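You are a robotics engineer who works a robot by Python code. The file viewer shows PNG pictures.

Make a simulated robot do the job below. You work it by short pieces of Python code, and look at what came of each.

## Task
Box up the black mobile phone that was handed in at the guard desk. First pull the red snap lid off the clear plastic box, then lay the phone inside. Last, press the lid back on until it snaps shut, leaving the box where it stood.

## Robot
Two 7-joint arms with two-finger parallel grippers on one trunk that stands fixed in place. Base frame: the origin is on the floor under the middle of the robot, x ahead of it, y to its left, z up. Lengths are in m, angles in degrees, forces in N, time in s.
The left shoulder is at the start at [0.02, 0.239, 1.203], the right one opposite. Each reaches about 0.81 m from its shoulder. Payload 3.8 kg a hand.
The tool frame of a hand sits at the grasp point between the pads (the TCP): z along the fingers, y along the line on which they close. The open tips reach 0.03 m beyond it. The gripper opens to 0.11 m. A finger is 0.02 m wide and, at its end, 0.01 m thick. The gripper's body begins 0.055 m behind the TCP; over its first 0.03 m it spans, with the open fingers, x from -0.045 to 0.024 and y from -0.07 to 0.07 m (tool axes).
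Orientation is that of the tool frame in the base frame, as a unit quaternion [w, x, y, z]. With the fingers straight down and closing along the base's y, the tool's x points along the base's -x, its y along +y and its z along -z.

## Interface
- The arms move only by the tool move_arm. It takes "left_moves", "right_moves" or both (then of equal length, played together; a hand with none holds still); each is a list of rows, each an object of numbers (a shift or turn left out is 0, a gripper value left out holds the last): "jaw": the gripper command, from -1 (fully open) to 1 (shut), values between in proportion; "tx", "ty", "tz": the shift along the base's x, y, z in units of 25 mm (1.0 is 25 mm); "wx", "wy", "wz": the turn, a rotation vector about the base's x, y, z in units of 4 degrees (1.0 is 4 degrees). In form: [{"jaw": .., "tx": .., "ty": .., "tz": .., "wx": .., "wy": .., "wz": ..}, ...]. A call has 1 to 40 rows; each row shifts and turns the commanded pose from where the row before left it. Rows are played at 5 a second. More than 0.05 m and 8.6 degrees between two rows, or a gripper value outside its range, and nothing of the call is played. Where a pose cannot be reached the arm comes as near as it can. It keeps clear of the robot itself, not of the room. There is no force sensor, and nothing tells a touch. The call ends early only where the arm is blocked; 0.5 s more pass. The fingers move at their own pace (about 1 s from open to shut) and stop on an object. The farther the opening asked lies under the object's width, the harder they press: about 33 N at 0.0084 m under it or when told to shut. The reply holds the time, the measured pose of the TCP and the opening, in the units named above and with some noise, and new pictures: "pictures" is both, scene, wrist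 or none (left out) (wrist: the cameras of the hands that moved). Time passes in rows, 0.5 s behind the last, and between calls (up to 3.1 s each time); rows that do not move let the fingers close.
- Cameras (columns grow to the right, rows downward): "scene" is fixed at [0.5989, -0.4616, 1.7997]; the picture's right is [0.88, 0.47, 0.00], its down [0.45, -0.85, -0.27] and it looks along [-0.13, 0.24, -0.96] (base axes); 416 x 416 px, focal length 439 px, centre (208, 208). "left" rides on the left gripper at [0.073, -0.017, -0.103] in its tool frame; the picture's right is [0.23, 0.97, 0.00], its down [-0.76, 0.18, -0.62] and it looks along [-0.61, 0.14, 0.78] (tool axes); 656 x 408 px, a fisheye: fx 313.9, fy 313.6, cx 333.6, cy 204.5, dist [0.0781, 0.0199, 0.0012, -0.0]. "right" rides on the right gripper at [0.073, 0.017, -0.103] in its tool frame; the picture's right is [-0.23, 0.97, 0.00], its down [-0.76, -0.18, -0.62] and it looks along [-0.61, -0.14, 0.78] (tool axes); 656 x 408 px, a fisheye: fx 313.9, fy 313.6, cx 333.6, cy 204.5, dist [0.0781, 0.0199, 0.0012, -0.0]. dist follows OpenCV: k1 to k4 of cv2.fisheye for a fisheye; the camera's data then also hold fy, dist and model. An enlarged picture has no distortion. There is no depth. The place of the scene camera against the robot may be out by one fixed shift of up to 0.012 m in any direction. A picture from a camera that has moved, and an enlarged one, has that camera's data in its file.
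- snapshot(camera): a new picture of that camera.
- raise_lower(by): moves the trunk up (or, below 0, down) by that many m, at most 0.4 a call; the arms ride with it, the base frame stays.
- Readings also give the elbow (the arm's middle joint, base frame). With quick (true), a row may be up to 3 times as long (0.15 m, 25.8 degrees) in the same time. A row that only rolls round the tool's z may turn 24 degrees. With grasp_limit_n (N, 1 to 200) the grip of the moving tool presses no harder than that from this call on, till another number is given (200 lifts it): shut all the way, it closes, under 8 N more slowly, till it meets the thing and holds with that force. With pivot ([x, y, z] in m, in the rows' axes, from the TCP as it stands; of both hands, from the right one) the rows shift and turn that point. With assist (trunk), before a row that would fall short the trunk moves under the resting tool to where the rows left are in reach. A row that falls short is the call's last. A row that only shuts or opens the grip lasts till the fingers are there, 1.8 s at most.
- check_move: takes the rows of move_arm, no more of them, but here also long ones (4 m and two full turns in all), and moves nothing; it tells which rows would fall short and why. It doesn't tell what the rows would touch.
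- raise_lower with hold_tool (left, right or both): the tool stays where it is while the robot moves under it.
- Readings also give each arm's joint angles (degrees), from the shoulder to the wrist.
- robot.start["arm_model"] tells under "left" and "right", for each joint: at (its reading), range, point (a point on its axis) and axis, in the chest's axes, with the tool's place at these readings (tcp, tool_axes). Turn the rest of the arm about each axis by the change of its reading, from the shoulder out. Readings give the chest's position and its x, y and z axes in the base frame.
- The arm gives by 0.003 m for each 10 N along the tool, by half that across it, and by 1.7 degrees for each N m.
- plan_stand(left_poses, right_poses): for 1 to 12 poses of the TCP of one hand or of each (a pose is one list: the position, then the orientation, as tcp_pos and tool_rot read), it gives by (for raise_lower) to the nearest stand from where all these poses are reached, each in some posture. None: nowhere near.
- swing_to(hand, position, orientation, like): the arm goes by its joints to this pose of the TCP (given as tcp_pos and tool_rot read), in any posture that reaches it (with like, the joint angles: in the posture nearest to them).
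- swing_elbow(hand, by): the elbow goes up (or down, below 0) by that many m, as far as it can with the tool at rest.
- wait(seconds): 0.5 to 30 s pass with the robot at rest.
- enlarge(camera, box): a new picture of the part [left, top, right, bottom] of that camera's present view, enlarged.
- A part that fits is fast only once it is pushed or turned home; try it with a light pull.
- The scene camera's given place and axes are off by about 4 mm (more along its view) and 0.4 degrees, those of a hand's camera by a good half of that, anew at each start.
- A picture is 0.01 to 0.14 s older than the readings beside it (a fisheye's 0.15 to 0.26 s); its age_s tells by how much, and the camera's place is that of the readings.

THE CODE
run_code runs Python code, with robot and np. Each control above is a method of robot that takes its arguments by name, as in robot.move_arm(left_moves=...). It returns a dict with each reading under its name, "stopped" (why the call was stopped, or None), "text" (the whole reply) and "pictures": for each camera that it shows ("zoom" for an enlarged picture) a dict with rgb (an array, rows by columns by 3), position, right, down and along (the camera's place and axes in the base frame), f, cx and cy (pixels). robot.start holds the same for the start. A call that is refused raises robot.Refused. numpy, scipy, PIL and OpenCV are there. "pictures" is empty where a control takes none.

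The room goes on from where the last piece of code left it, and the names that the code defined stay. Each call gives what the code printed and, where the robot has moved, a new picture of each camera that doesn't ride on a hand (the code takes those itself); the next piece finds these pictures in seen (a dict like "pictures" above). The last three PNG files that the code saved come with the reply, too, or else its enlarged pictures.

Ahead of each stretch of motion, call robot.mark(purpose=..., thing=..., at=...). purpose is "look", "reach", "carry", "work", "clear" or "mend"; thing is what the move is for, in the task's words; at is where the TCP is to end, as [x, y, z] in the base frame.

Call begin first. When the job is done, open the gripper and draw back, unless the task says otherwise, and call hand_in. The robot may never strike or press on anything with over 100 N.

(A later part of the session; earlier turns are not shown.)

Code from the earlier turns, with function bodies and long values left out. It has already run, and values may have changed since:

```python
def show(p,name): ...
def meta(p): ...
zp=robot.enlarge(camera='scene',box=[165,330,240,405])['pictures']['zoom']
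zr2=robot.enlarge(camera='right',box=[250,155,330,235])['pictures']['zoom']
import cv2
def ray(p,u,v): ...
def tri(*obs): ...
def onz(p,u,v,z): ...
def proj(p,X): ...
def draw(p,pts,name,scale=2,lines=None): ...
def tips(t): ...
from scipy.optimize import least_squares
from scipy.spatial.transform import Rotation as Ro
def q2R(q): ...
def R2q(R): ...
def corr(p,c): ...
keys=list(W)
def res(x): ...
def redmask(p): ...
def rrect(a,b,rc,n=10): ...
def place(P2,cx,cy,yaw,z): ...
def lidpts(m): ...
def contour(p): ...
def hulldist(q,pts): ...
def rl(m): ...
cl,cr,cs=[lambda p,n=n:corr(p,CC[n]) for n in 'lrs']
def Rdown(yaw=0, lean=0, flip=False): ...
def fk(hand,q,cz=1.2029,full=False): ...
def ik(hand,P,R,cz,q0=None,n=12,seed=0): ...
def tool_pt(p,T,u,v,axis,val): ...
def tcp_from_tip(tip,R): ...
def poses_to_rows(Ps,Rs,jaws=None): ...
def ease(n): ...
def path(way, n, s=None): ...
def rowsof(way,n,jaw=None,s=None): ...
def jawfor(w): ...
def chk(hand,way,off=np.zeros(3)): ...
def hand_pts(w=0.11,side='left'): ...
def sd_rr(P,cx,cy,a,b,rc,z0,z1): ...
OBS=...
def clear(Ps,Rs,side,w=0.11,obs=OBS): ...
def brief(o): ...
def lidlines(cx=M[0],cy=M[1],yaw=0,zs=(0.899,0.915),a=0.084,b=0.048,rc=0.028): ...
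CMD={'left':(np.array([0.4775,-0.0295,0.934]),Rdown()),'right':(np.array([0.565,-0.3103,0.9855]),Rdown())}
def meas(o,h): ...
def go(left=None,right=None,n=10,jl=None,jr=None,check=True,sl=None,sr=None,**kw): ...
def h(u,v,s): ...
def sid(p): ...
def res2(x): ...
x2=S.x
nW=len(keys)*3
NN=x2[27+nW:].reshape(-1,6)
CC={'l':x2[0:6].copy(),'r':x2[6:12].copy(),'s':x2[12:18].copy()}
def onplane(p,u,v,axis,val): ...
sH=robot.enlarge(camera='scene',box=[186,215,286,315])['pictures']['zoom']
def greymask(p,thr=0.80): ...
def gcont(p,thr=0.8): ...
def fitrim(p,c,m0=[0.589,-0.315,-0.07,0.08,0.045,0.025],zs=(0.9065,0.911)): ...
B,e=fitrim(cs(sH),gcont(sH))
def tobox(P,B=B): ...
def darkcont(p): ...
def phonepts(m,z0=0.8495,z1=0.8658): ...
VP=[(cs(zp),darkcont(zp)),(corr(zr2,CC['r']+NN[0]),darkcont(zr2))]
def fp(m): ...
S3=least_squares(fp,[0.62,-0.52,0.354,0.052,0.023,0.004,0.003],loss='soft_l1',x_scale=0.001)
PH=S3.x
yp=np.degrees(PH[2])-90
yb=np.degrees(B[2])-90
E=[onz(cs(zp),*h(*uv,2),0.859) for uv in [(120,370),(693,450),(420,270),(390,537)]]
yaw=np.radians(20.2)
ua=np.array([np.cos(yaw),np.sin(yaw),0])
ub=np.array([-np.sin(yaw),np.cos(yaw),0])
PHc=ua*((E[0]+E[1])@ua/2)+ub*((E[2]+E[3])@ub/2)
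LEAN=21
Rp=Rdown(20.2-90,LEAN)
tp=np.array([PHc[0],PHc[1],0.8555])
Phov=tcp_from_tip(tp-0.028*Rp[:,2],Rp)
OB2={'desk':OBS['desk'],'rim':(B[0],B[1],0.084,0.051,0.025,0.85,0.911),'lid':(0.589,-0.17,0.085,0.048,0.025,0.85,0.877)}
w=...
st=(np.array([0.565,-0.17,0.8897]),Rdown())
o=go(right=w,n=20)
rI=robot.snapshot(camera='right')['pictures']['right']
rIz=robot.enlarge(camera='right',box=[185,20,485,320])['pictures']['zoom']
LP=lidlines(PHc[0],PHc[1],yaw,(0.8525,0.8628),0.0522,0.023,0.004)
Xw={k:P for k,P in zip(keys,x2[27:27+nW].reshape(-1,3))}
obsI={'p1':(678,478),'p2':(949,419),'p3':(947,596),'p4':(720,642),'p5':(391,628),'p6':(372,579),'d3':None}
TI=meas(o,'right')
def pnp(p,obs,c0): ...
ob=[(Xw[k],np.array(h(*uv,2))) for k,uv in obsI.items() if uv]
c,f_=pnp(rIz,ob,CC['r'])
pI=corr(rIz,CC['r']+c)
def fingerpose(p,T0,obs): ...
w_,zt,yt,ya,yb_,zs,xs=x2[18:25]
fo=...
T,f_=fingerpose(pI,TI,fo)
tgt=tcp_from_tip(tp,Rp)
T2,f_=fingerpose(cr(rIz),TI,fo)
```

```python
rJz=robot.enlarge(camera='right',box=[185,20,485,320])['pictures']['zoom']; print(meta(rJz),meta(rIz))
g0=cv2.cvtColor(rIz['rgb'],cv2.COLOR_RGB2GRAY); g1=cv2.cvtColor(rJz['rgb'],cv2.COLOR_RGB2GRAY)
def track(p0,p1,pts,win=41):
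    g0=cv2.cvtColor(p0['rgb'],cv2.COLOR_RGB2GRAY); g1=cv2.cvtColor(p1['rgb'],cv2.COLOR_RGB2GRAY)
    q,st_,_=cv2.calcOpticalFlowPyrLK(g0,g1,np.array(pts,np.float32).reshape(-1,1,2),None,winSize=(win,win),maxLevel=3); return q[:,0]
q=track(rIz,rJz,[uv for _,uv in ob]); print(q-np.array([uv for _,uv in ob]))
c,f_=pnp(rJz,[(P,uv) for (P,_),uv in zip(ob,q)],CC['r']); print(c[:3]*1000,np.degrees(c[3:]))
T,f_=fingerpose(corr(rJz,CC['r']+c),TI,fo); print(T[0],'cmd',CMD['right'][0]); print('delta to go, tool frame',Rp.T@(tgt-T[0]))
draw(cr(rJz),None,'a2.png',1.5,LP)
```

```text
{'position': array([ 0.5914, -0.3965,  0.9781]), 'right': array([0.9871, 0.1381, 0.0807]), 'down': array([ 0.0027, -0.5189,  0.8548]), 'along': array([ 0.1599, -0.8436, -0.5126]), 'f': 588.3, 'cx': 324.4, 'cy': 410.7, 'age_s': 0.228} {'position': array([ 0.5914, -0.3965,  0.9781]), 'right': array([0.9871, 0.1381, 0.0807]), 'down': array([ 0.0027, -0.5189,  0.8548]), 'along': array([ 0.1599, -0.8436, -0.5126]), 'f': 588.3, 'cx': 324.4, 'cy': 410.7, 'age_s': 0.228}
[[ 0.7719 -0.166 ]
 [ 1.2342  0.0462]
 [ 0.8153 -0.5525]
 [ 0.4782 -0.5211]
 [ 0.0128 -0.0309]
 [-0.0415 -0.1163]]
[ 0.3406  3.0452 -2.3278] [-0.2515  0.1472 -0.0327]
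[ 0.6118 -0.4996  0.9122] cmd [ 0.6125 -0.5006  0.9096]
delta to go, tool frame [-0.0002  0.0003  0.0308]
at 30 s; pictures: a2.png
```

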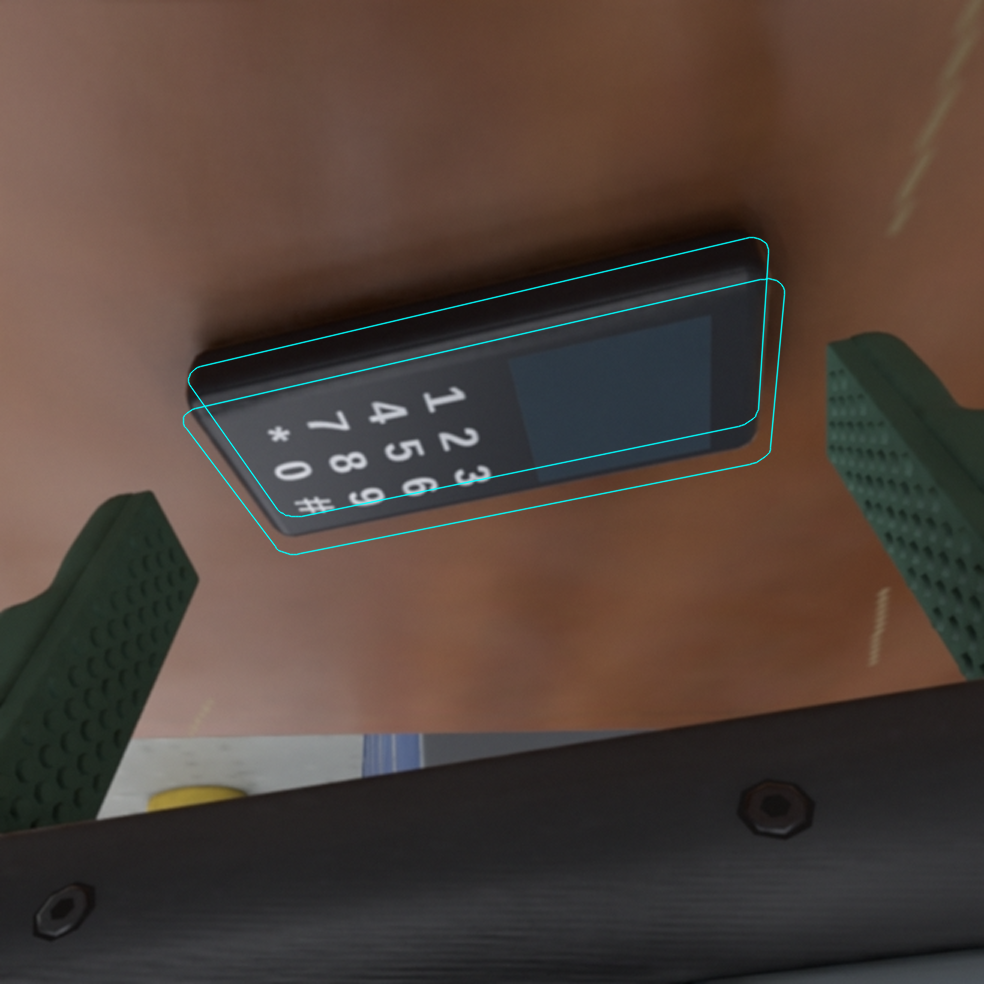

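```python
robot.mark(purpose='reach',thing='black mobile phone',at=[float(a) for a in tgt])
o=go(right=[(tgt,Rp)],n=6)
if o and np.linalg.norm(meas(o,'right')[0]-tgt)<0.003:
    o=robot.move_arm(right_moves=[{'jaw':1}],grasp_limit_n=18); print(o['right_tcp_pos'],o['right_gripper_width'])
rK=robot.snapshot(camera='right')['pictures']['right']
rKz=robot.enlarge(camera='right',box=[185,20,485,320])['pictures']['zoom']
draw(cr(rKz),None,'a2.png',1.5,LP)
```

```text
right [ 0.6157 -0.51    0.8828] err mm [-0.3  0.1 -0.7] deg [ 0.08 -0.11  0.12] w 0.1098 [102.0, 34.4, -112.2, 32.3, 89.0, -81.8, 67.1]
t 31.3 stopped None chest [-0.0001, 0.0003, 1.0016]
[0.6157, -0.5099, 0.8828] 0.1042
at 32 s; pictures: scene, a2.png
```

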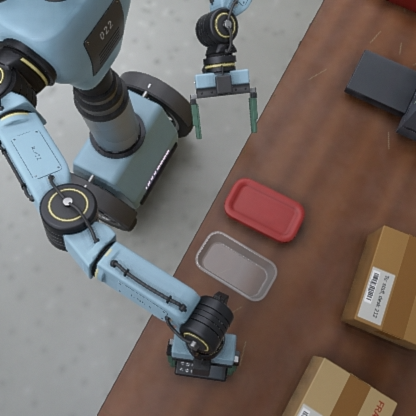

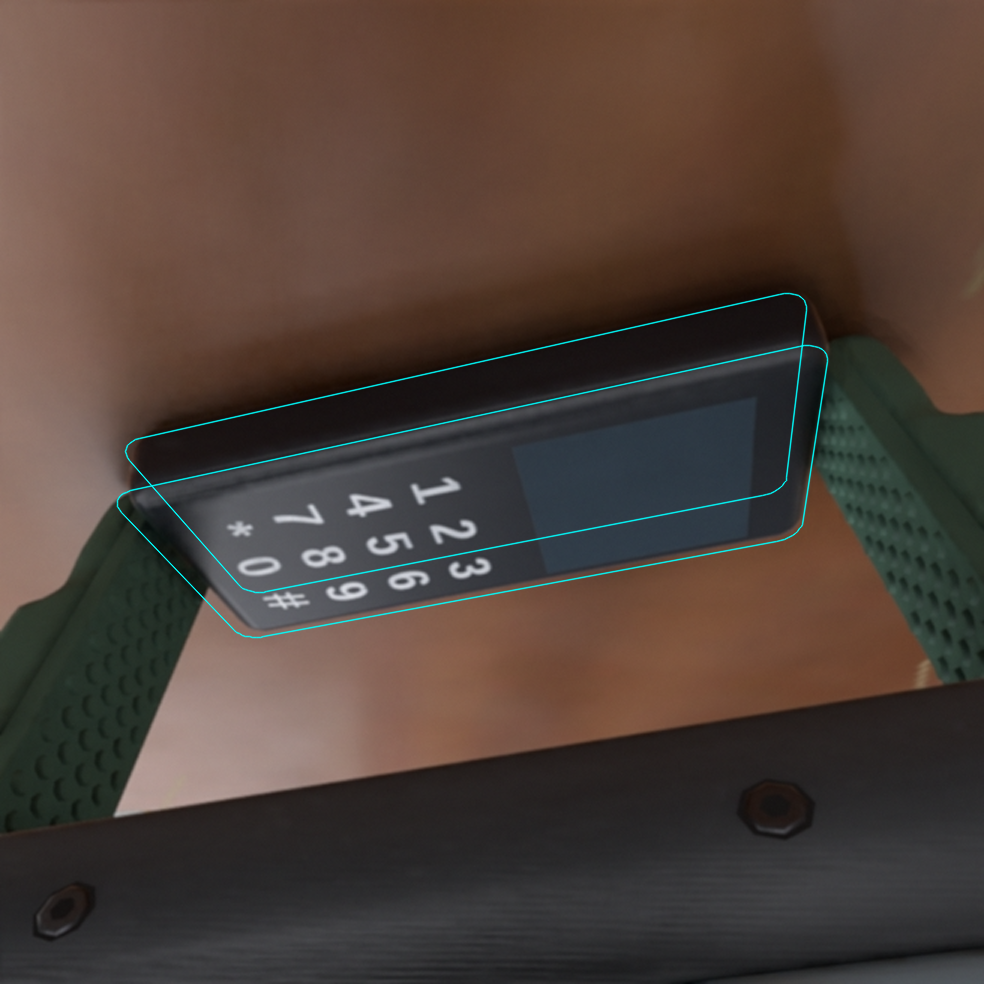

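```python
B,e=fitrim(cs(sH),gcont(sH),zs=(0.9045,0.9085)); print(B,np.degrees(B[2]),e)
bx=np.array([np.cos(B[2]),np.sin(B[2]),0]); by=np.array([-np.sin(B[2]),np.cos(B[2]),0])
Rb=Rdown(np.degrees(B[2])-90,LEAN); tb=np.array([B[0],B[1],0.8597])-0.004*by
Pin=tcp_from_tip(tb,Rb); Pbh=tcp_from_tip(tb+[0,0,0.066]+0.006*by,Rb)
w=[(tcp_from_tip(tp+[-0.006,0.016,0.05],Rp),Rp),(tcp_from_tip([0.60,-0.42,0.94],Rdown(-82,LEAN)),Rdown(-82,LEAN)),(tcp_from_tip(tb+[0,-0.012,0.078],Rb),Rb),(Pbh,Rb)]
Ps,Rs=path([CMD['right']]+w,16); print(np.array([P+0.03*R[:,2] for P,R in zip(Ps,Rs)]))
robot.mark(purpose='carry',thing='black mobile phone',at=[float(a) for a in Pin])
o=go(right=w,n=16)
rL=robot.snapshot(camera='right')['pictures']['right']; lL=robot.snapshot(camera='left')['pictures']['left']
rLz=robot.enlarge(camera='right',box=[150,0,500,350])['pictures']['zoom']
BL=lambda B=B:lidlines(B[0],B[1],B[2],(0.9045,0.9085),*B[3:6])+lidlines(B[0],B[1],B[2],(0.8535,),0.0678,0.031,0.014)
draw(cr(rL),None,'a1.png',2,BL())
lLz=robot.enlarge(camera='left',box=[220,61,380,221])['pictures']['zoom']; draw(cl(lLz),None,'a2.png',1.5)
```

```text
[ 0.5898 -0.314  -0.068   0.0812  0.0452  0.0261] -3.896590738192879 0.25036839640469055
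[[ 0.6197 -0.5202  0.8555]
 [ 0.6186 -0.5182  0.8663]
 [ 0.617  -0.5146  0.8814]
 [ 0.6151 -0.5089  0.8976]
 [ 0.6128 -0.5009  0.909 ]
 [ 0.6101 -0.4886  0.9188]
 [ 0.6073 -0.4721  0.9277]
 [ 0.6044 -0.4527  0.9349]
 [ 0.6017 -0.4324  0.9392]
 [ 0.599  -0.4132  0.94  ]
 [ 0.5963 -0.3948  0.9399]
 [ 0.5937 -0.3769  0.9396]
 [ 0.5916 -0.36    0.9391]
 [ 0.5902 -0.3445  0.9385]
 [ 0.5896 -0.331   0.9378]
 [ 0.5897 -0.3199  0.9323]
 [ 0.59   -0.312   0.9257]]
right [ 0.5903 -0.3009  0.953 ] err mm [-0.4  0.3 -0.7] deg [-0.11 -0.15 -0.03] w 0.0438 [111.5, 21.3, -113.3, 49.3, 95.8, -101.7, 116.1]
t 35.6 stopped None chest [-0.0002, -0.0013, 1.0048]
at 37 s; pictures: scene, a1.png, a2.png
```

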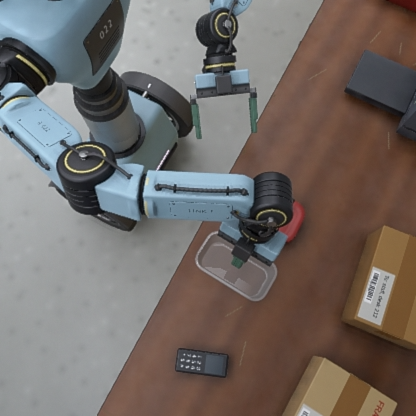

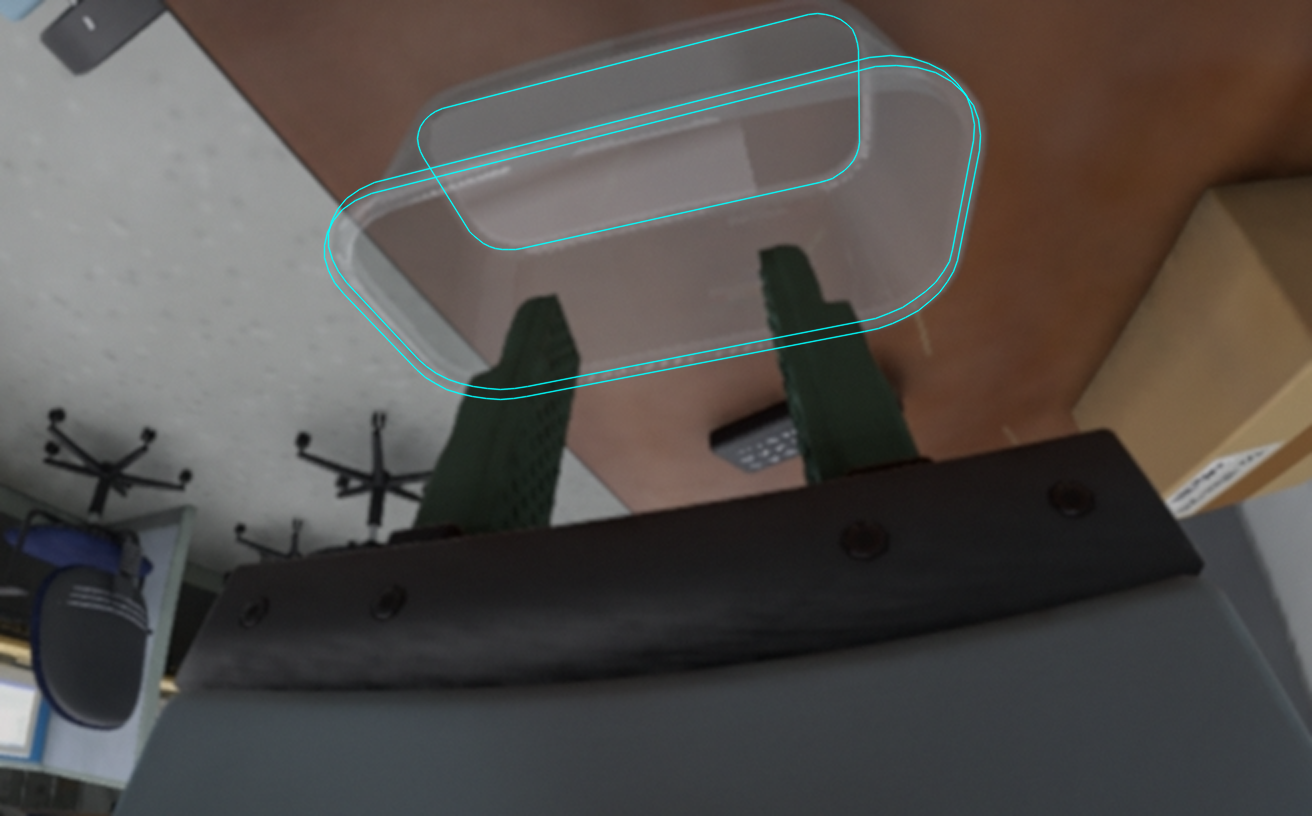

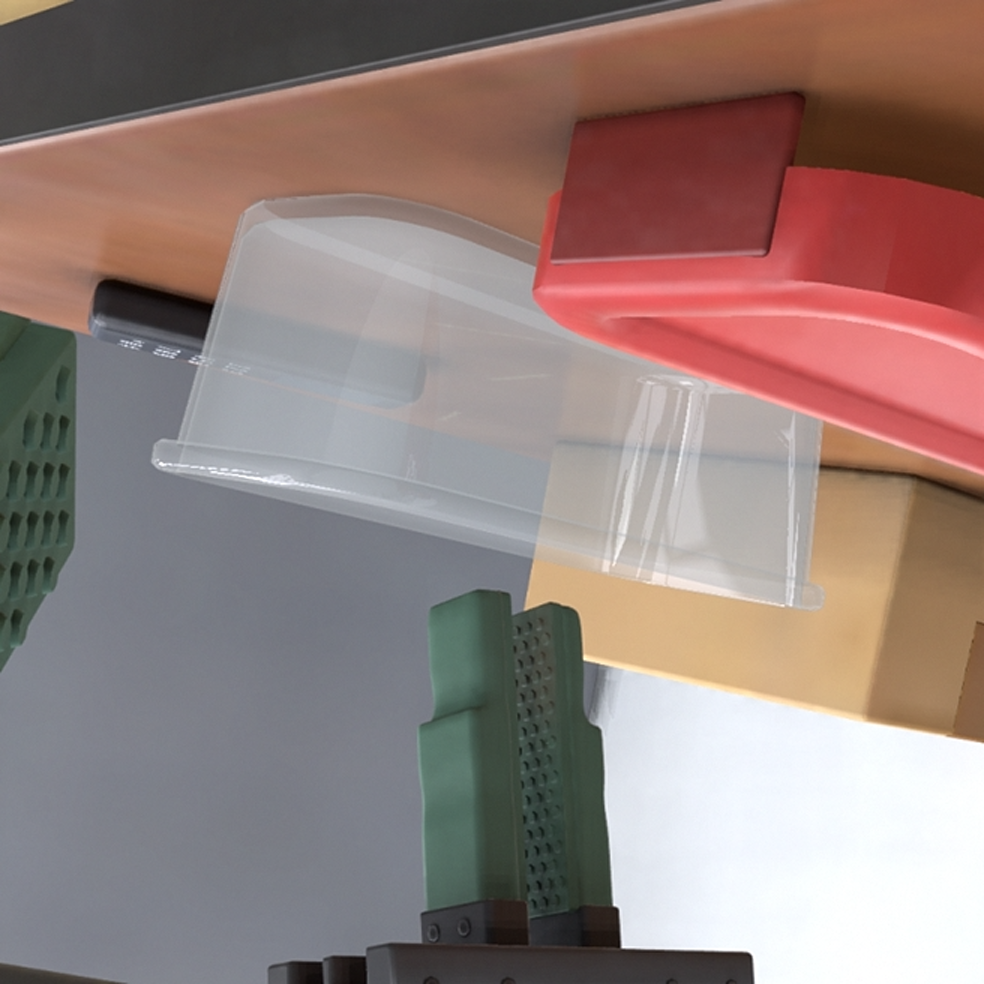

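```python
zp2=robot.enlarge(camera='scene',box=[165,330,240,405])['pictures']['zoom']
pts0=[(229,156),(323,169),(313,269),(216,256),(95,185),(104,155),(91,218),(157,196),(190,167),(182,233)]
g0=cv2.cvtColor(zp['rgb'],cv2.COLOR_RGB2GRAY).astype(np.float32); g1=cv2.cvtColor(zp2['rgb'],cv2.COLOR_RGB2GRAY).astype(np.float32)
mask=np.zeros(g0.shape,np.uint8); cv2.fillConvexPoly(mask,np.array([(72,120),(350,158),(336,285),(55,246)]),1)
Wm=np.array([[1,0,2],[0,1,-18]],np.float32)
mask1=cv2.warpAffine(mask,Wm,g0.shape[::-1])
cc,Wm=cv2.findTransformECC(g0,g1,Wm,cv2.MOTION_EUCLIDEAN,(3,200,1e-6),mask1,3); print(cc,Wm)
def rigid2(A,Bb):
    a,b=A.mean(0),Bb.mean(0); H=(A-a).T@(Bb-b); th=np.arctan2(H[0,1]-H[1,0],H[0,0]+H[1,1]); R=np.array([[np.cos(th),-np.sin(th)],[np.sin(th),np.cos(th)]]); return th,R,b-R@a
A=np.array([onz(cs(zp),u,v,0.8658)[:2] for u,v in pts0]); Bb=np.array([onz(cs(zp2),*(Wm@[u,v,1]),0.8658)[:2] for u,v in pts0])
th,R2,t2=rigid2(A,Bb); PH2=np.r_[R2@PHc[:2]+t2,0]; yaw2=yaw+th; print(PH2,np.degrees(yaw2),PH2-PHc)
LP2=lidlines(PH2[0],PH2[1],yaw2,(0.8525,0.8628),0.0522,0.023,0.004)
draw(cs(zp2),None,'a1.png',2,LP2)
print(robot.snapshot(camera='right')['text'])
```

```text
0.9952393906952471 [[  1.       0.0095   0.2251]
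 [ -0.0095   1.     -17.7679]]
[ 0.6172 -0.5139  0.    ] 20.711696911887138 [-0.0025  0.0063  0.    ]
taken
at 37 s; pictures: a1.png
```

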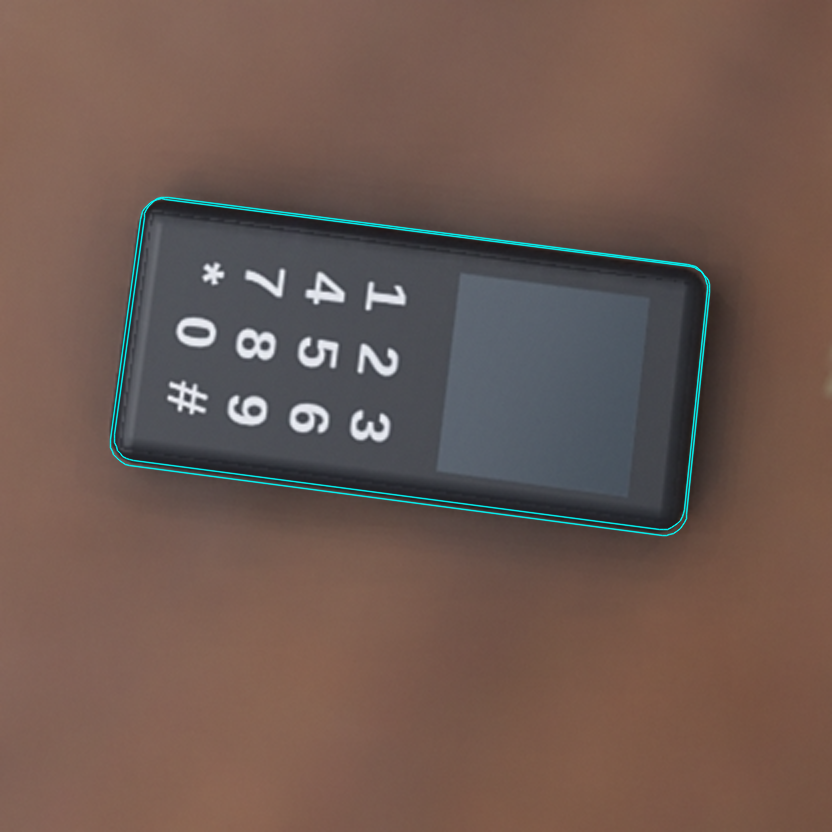

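```python
LEAN=20; Rp=Rdown(np.degrees(yaw2)-90,LEAN); ub=np.array([-np.sin(yaw2),np.cos(yaw2),0])
tp=np.array([PH2[0],PH2[1],0.8542])-0.003*ub; tgt=tcp_from_tip(tp,Rp)
Phov=tcp_from_tip(tp-0.024*Rp[:,2],Rp)
w=[(tcp_from_tip([0.596,-0.39,0.936],Rdown(-84,LEAN)),Rdown(-84,LEAN)),(tcp_from_tip(tp-0.06*Rp[:,2],Rp),Rp),(Phov,Rp)]
print(clear(*path([CMD['right']]+w,13),'right',obs=OB2), chk('right',[CMD['right']]+w+[(tgt,Rp)]))
robot.mark(purpose='mend',thing='black mobile phone',at=[float(a) for a in tgt])
o=go(right=w,n=13,jr=-1,grasp_limit_n=200)
o=robot.wait(seconds=0.5); TI=meas(o,'right'); print(TI[0],o['right_gripper_width'])
rMz=robot.enlarge(camera='right',box=[185,20,485,320])['pictures']['zoom']
draw(cr(rMz),None,'a2.png',2,LP2)
```

```text
{('f+', 'desk'): (0.0233, 13), ('f+', 'rim'): (0.0111, 0), ('f-', 'desk'): (0.0233, 13), ('f-', 'rim'): (0.0111, 0)} every row is in reach
right [ 0.6111 -0.4999  0.9043] err mm [-0.7 -0.5 -0.6] deg [-0.13  0.09  0.11] w 0.1101 [104.6, 35.4, -111.6, 35.9, 88.7, -84.7, 68.2]
t 40.4 stopped None chest [-0.0009, 0.0006, 1.0028]
[ 0.6112 -0.4994  0.9046] 0.1101
at 41 s; pictures: scene, a2.png
```

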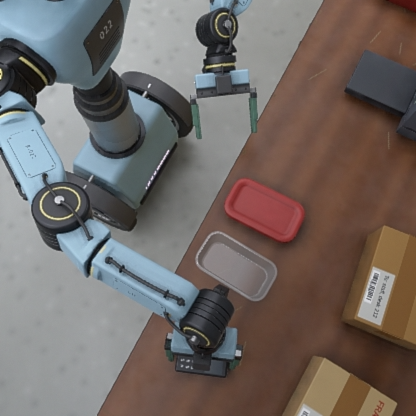

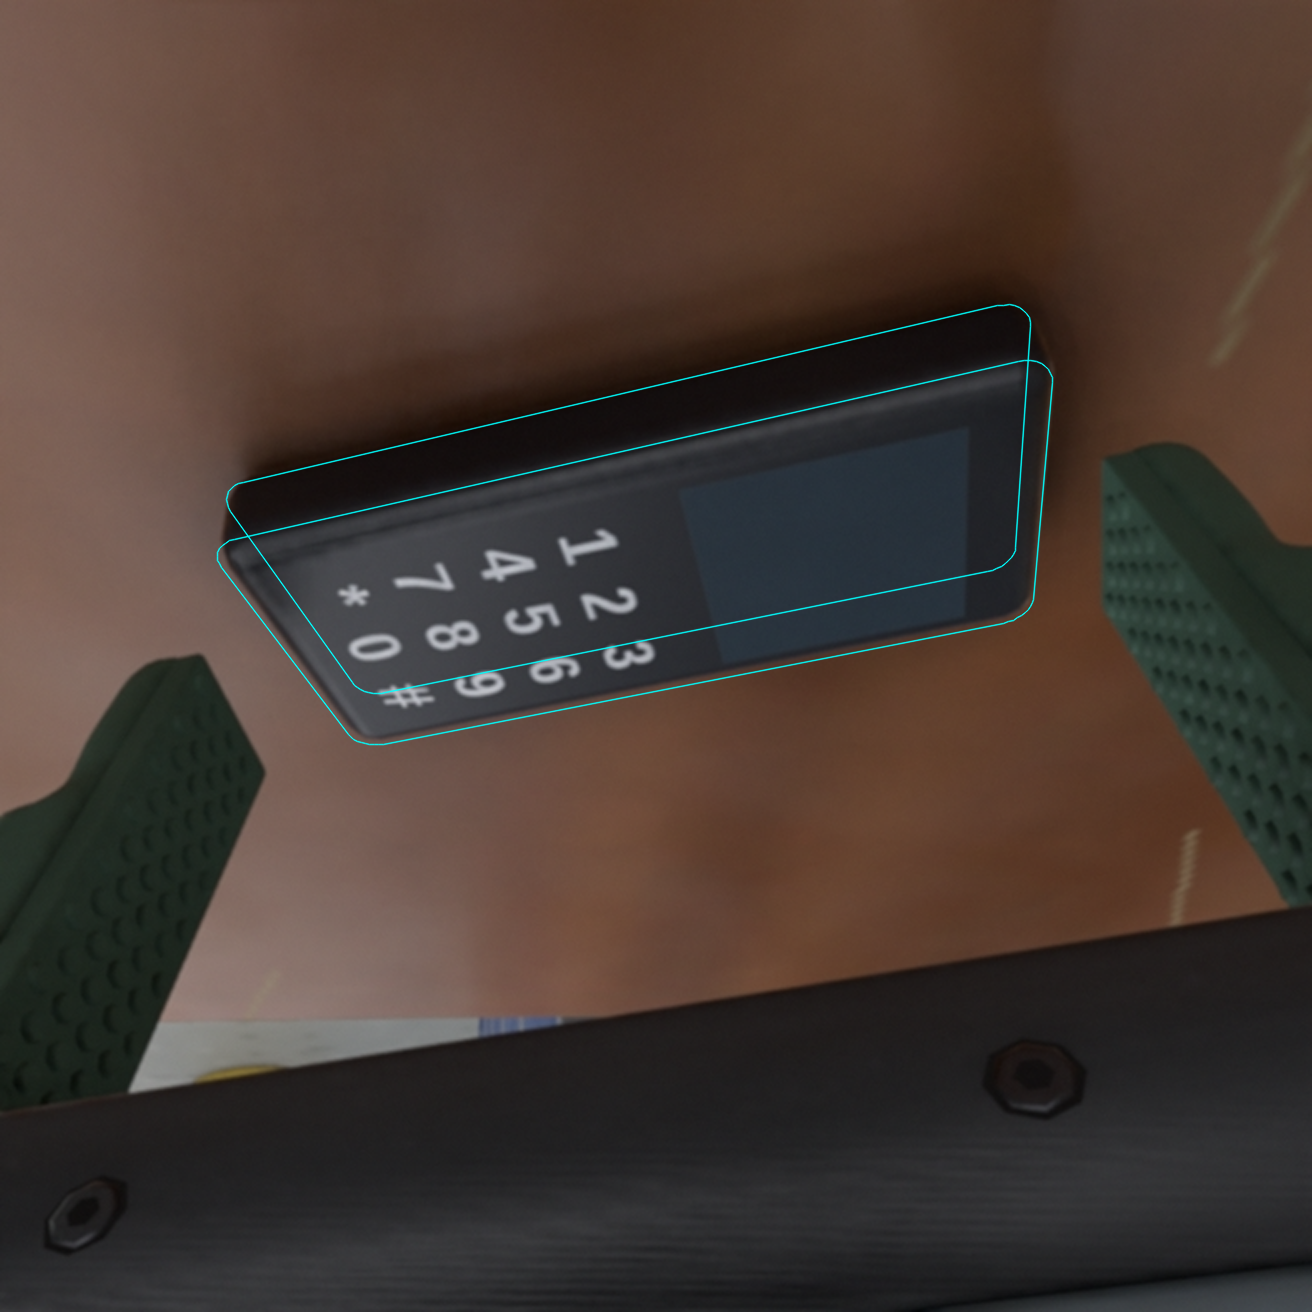

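```python
obsM={'p1':(679,489),'p2':(969,427),'p3':(966,614),'p4':(724,663),'p5':(376,647),'p6':(354,595)}
ob=[(np.r_[R2@Xw[k][:2]+t2,Xw[k][2]],np.array(h(*uv,2))) for k,uv in obsM.items()]
c,f_=pnp(rMz,ob,CC['r']); print(c[:3]*1000,np.degrees(c[3:]),f_.round(1))
T,f_=fingerpose(corr(rMz,CC['r']+c),TI,fo); print(T[0],'cmd',CMD['right'][0]); dlt=Rp.T@(tgt-T[0]); print('delta to go, tool frame',dlt)
assert abs(dlt[1])<0.0015 and abs(dlt[2]-0.024)<0.003
robot.mark(purpose='reach',thing='black mobile phone',at=[float(a) for a in tgt])
o=go(right=[(tgt,Rp)],n=6)
o=robot.move_arm(right_moves=[{'jaw':1},{},{},{}]); print(o['t'],o['right_tcp_pos'],o['right_gripper_width'])
rNz=robot.enlarge(camera='right',box=[185,20,485,320])['pictures']['zoom']
lNz=robot.enlarge(camera='left',box=[222,85,292,155])['pictures']['zoom']
draw(cr(rNz),None,'a1.png',1.5,LP2); draw(cl(lNz),None,'a2.png',1.5)
```

```text
[-0.2528  0.2168  0.6611] [-0.1846 -0.0685  0.0251] [ 0.8 -0.1 -0.6 -0.7 -0.4  1.1  0.8 -0.3 -0.6  0.   0.1  0.1 -0.1  0.1  0.2 -0.6 -0.2  0.1]
[ 0.6113 -0.4995  0.9042] cmd [ 0.6118 -0.4994  0.9049]
delta to go, tool frame [-0.0003  0.0005  0.0234]
right [ 0.6154 -0.5084  0.8834] err mm [ 0.7 -1.3  1. ] deg [-0.13  0.09  0.11] w 0.1101 [101.6, 34.7, -110.8, 32.8, 88.5, -82.5, 66.8]
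t 42.4 stopped None chest [-0.0007, 0.0006, 1.0028]
43.6 [0.6151, -0.5082, 0.8834] 0.1045
at 44 s; pictures: scene, a1.png, a2.png
```

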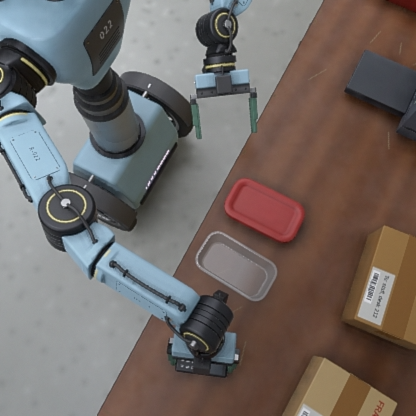

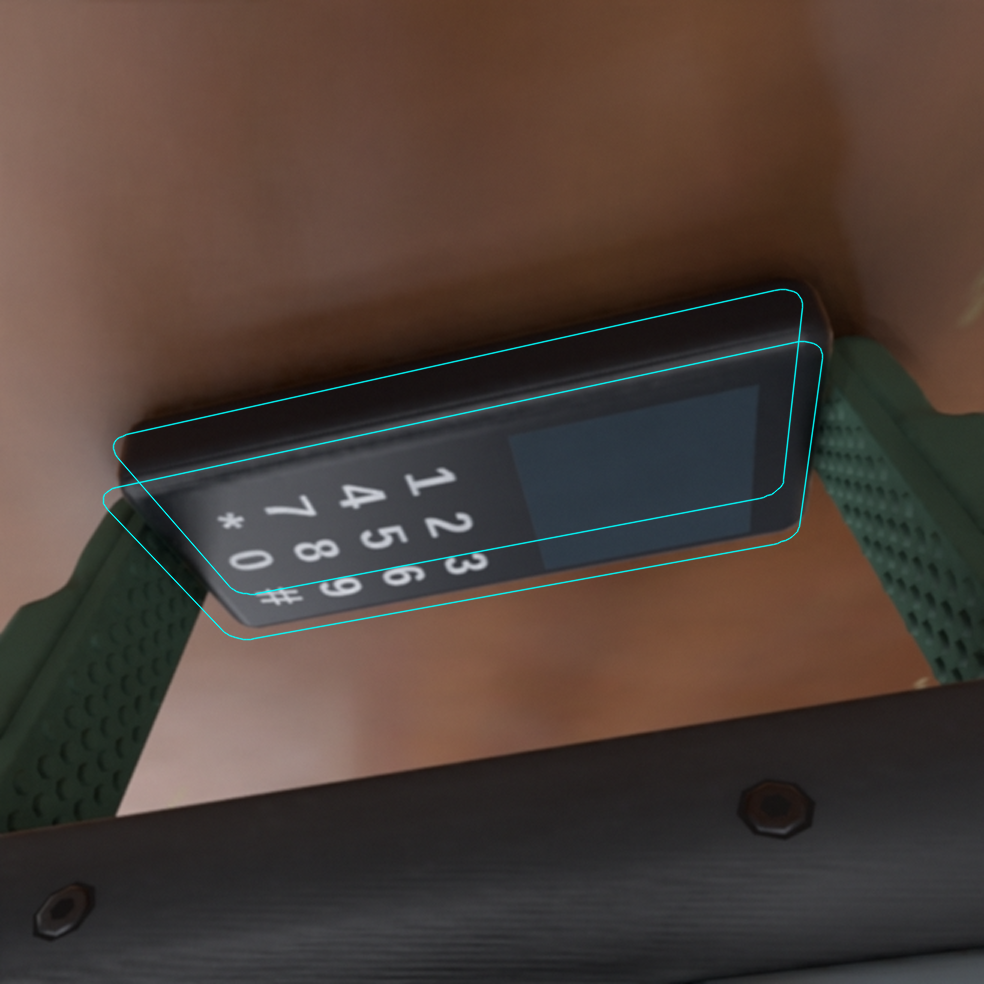

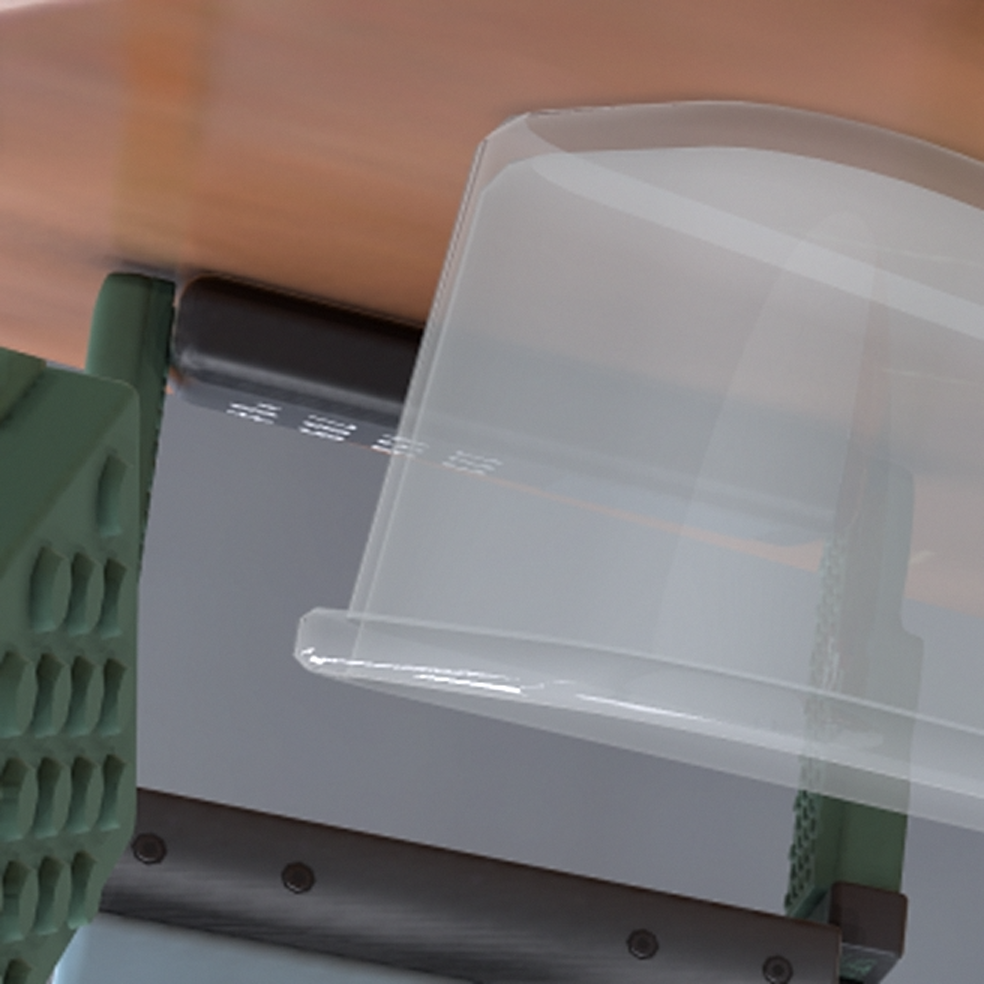

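```python
Rb=Rdown(np.degrees(B[2])-90,LEAN); tb=np.array([B[0],B[1],0.8592])-0.006*by
Pin=tcp_from_tip(tb,Rb); Pbh=tcp_from_tip(tb+[0,0,0.066]+0.004*by,Rb)
robot.mark(purpose='carry',thing='black mobile phone',at=[float(a) for a in Pin])
o=go(right=[(tgt+[-0.001,0.003,0.013],Rp)],n=4)
rOz=robot.enlarge(camera='right',box=[185,20,485,320])['pictures']['zoom']
lOz=robot.enlarge(camera='left',box=[222,85,292,155])['pictures']['zoom']
print(track(rNz,rOz,[h(230,520,1.5),h(430,480,1.5),h(470,565,1.5)])-np.array([h(230,520,1.5),h(430,480,1.5),h(470,565,1.5)]))
draw(cr(rOz),None,'a1.png',1.5); draw(cl(lOz),None,'a2.png',1.5)
```

```text
right [ 0.6131 -0.5033  0.8953] err mm [-0.6  0.8 -0.1] deg [-0.13  0.09  0.11] w 0.1045 [104.5, 34.7, -115.1, 34.4, 91.9, -82.7, 67.4]
t 44.8 stopped None chest [-0.0004, 0.0007, 1.0025]
[[ 0.1395  0.0454]
 [ 0.005  -0.0001]
 [ 0.0146  0.0004]]
at 45 s; pictures: scene, a1.png, a2.png
```

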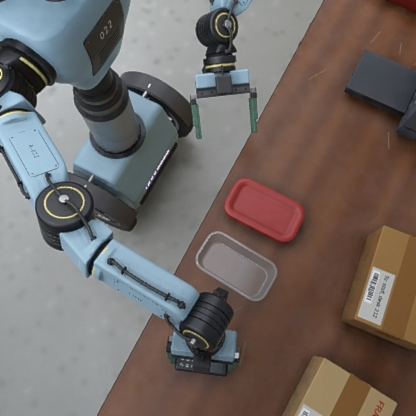

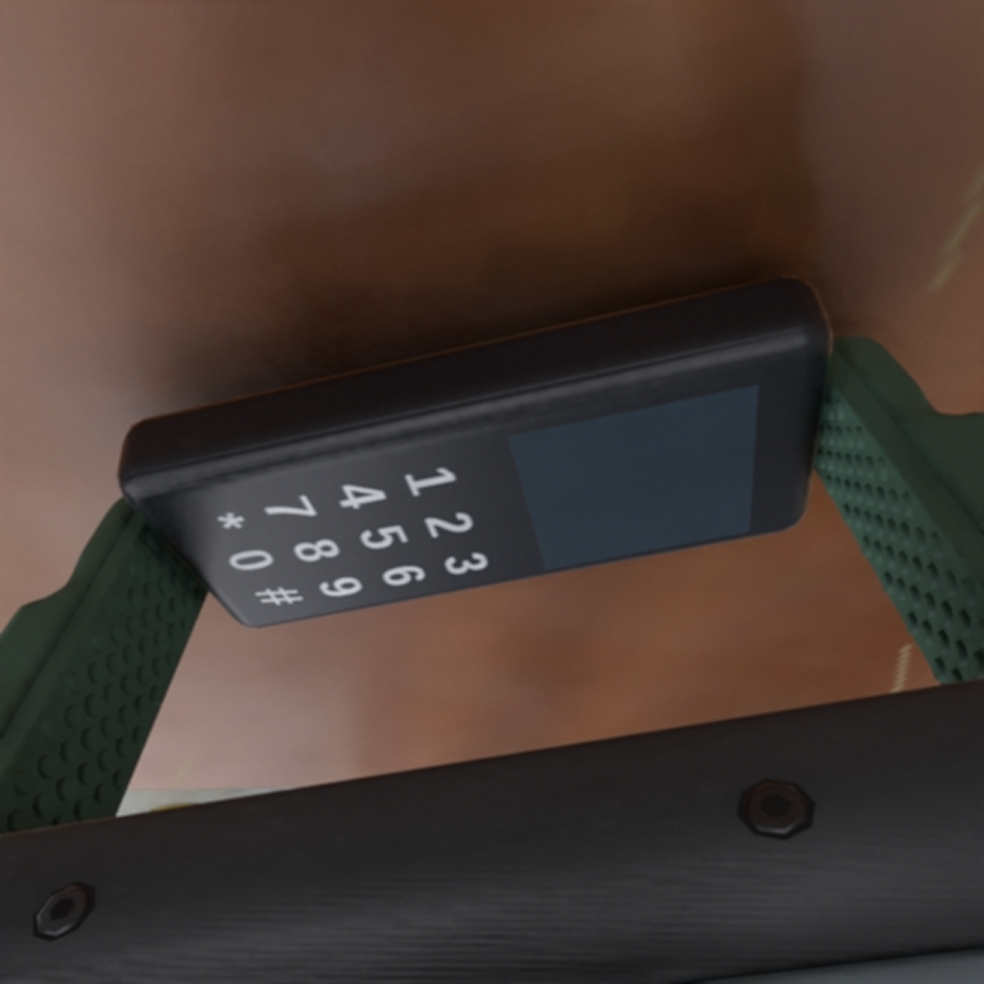

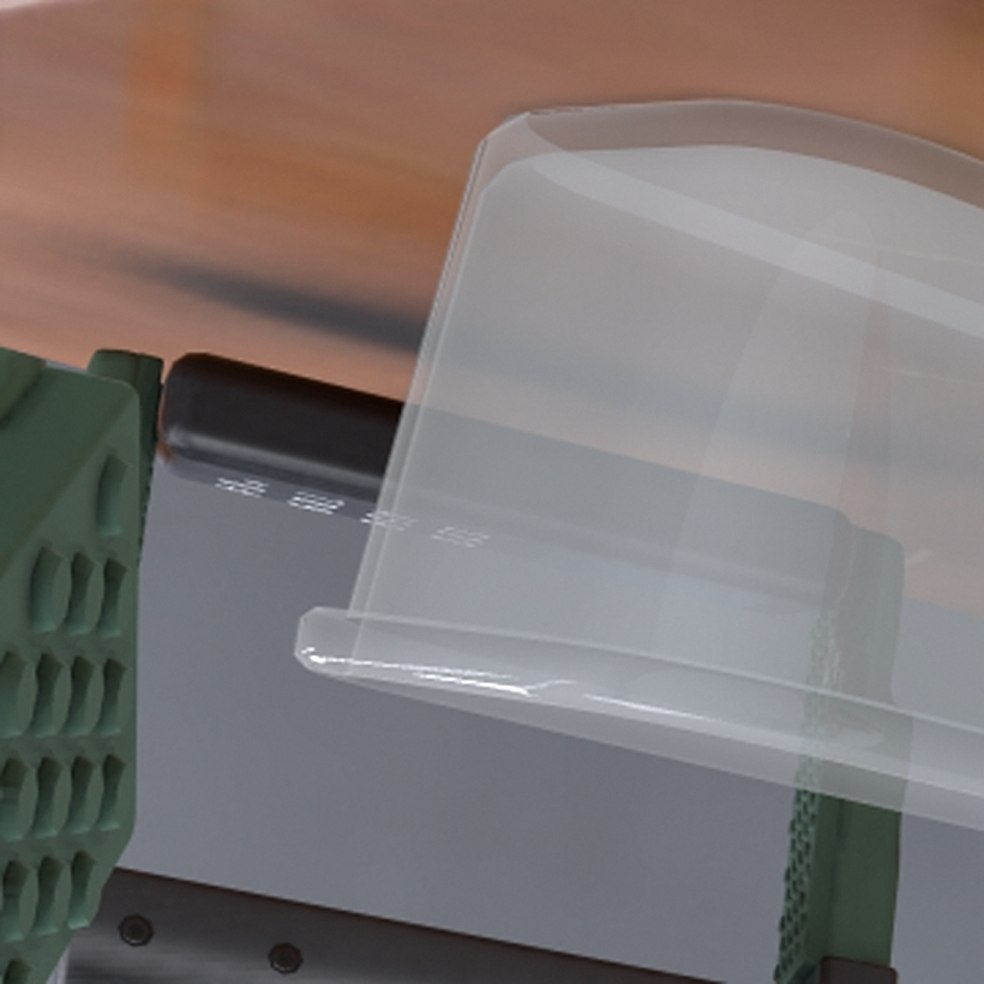

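```python
w=[(tcp_from_tip(tp+[-0.006,0.018,0.05],Rp),Rp),(tcp_from_tip([0.60,-0.42,0.937],Rdown(-82,LEAN)),Rdown(-82,LEAN)),(tcp_from_tip(tb+[0,-0.014,0.075],Rb),Rb),(Pbh,Rb)]
o=go(right=w,n=16)
rP=robot.snapshot(camera='right')['pictures']['right']
rPz=robot.enlarge(camera='right',box=[185,20,485,320])['pictures']['zoom']
lPz=robot.enlarge(camera='left',box=[220,61,380,221])['pictures']['zoom']
print(track(rNz,rPz,[h(230,520,1.5),h(430,480,1.5),h(470,565,1.5)])-np.array([h(230,520,1.5),h(430,480,1.5),h(470,565,1.5)]))
draw(cr(rP),None,'a1.png',2,BL()); draw(cl(lPz),None,'a2.png',1.5)
```

```text
right [ 0.5905 -0.3054  0.9527] err mm [ 0.1  0.3 -0.7] deg [ 0.11 -0.04 -0.05] w 0.1045 [111.8, 22.1, -113.8, 49.3, 97.1, -101.1, 115.2]
t 48.4 stopped None chest [0.0005, -0.0006, 1.0032]
[[  0.1219   0.0095]
 [ 13.4749  29.8887]
 [129.9949 -23.8456]]
at 48 s; pictures: scene, a1.png, a2.png
```

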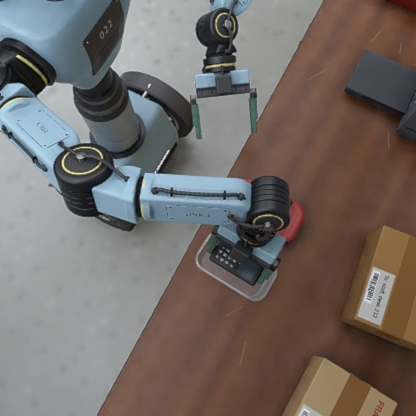

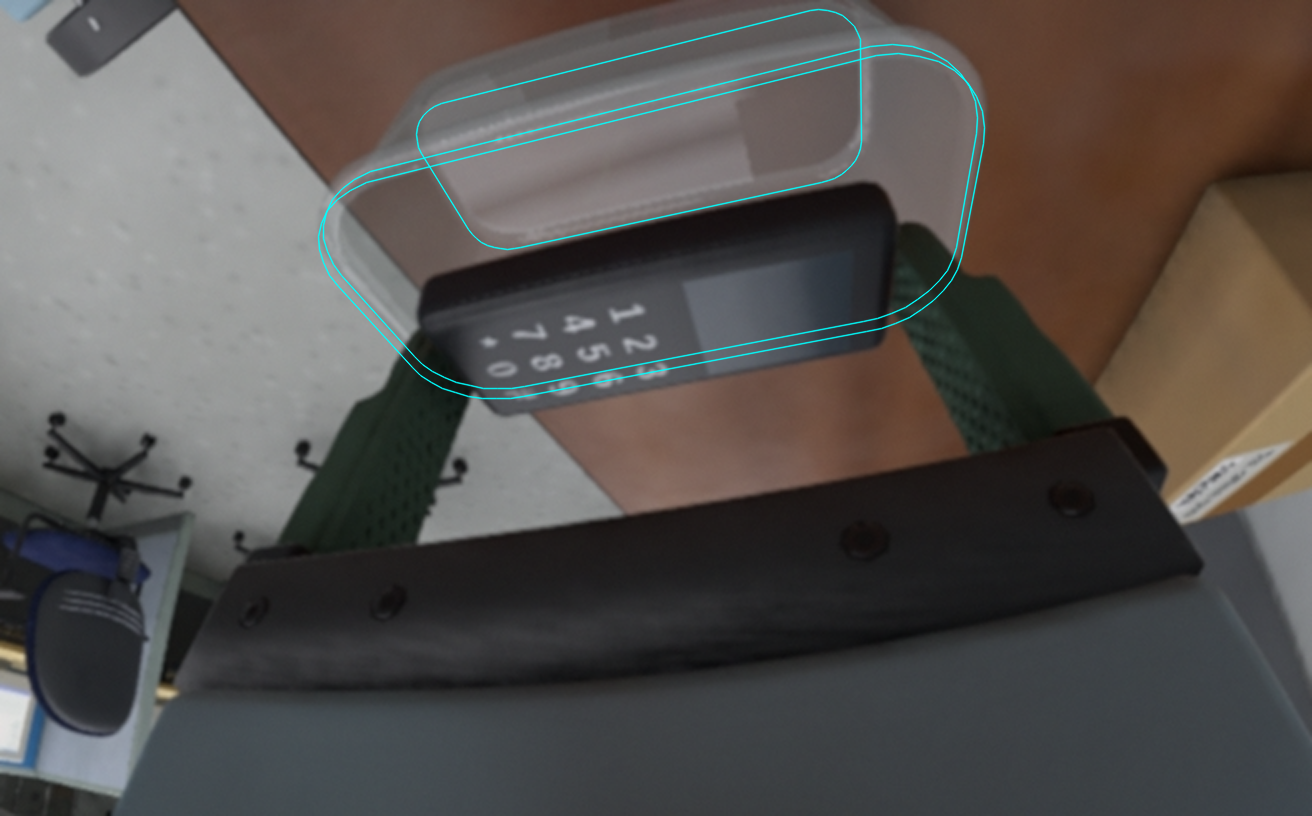

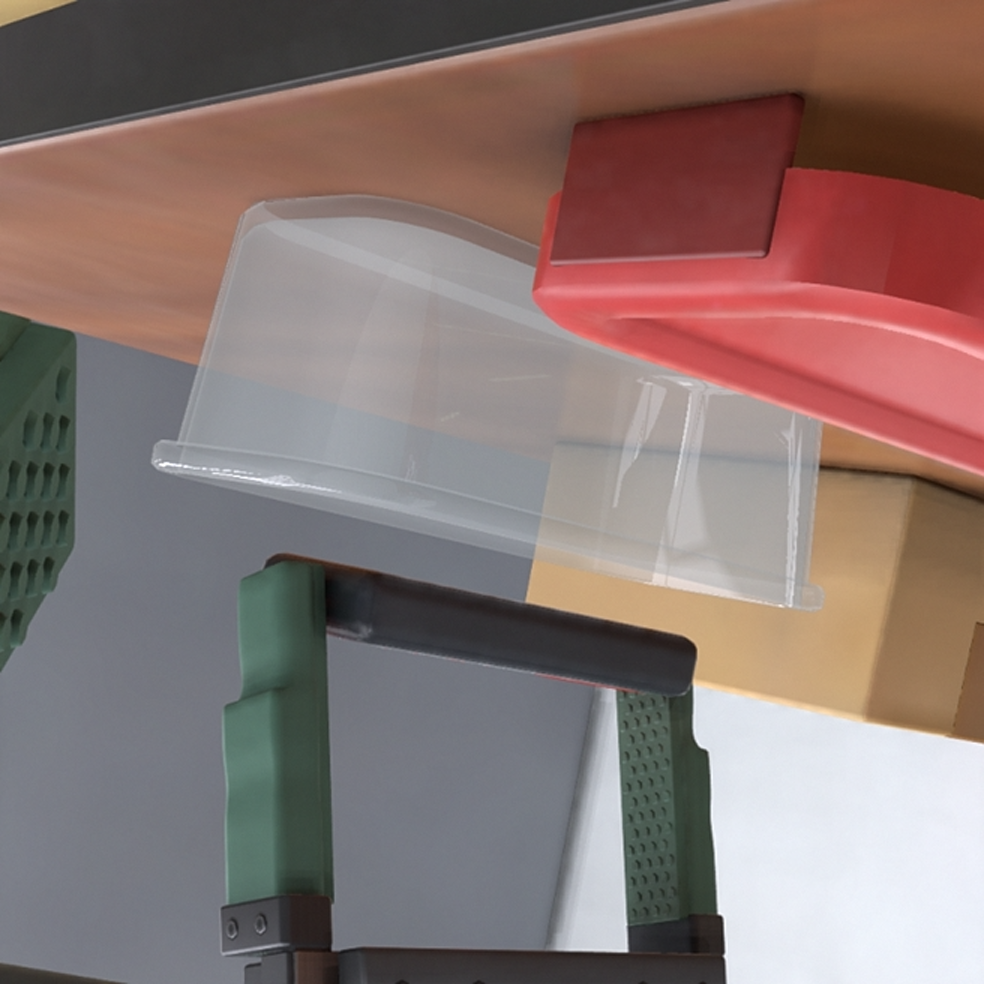

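```python
o=go(right=[(Pin+[0,0,0.010],Rb),(Pin,Rb)],n=9,sr=[0,0.72,1])
lQz=robot.enlarge(camera='left',box=[220,61,380,221])['pictures']['zoom']
rQ=robot.snapshot(camera='right')['pictures']['right']
sQ=robot.enlarge(camera='scene',box=[186,215,286,315])['pictures']['zoom']
draw(cr(rQ),None,'a1.png',2,BL()); draw(cl(lQz),None,'a2.png',1.5); draw(cs(sQ),None,'a3.png',2,BL()[:2])
```

```text
right [ 0.5904 -0.3091  0.8883] err mm [0.3 0.6 0.9] deg [ 0.2   0.04 -0.06] w 0.1045 [106.3, 25.0, -113.4, 54.8, 94.3, -95.5, 119.6]
t 50.7 stopped None chest [0.0006, -0.0006, 1.0032]
at 51 s; pictures: scene, a1.png, a2.png, a3.png
```

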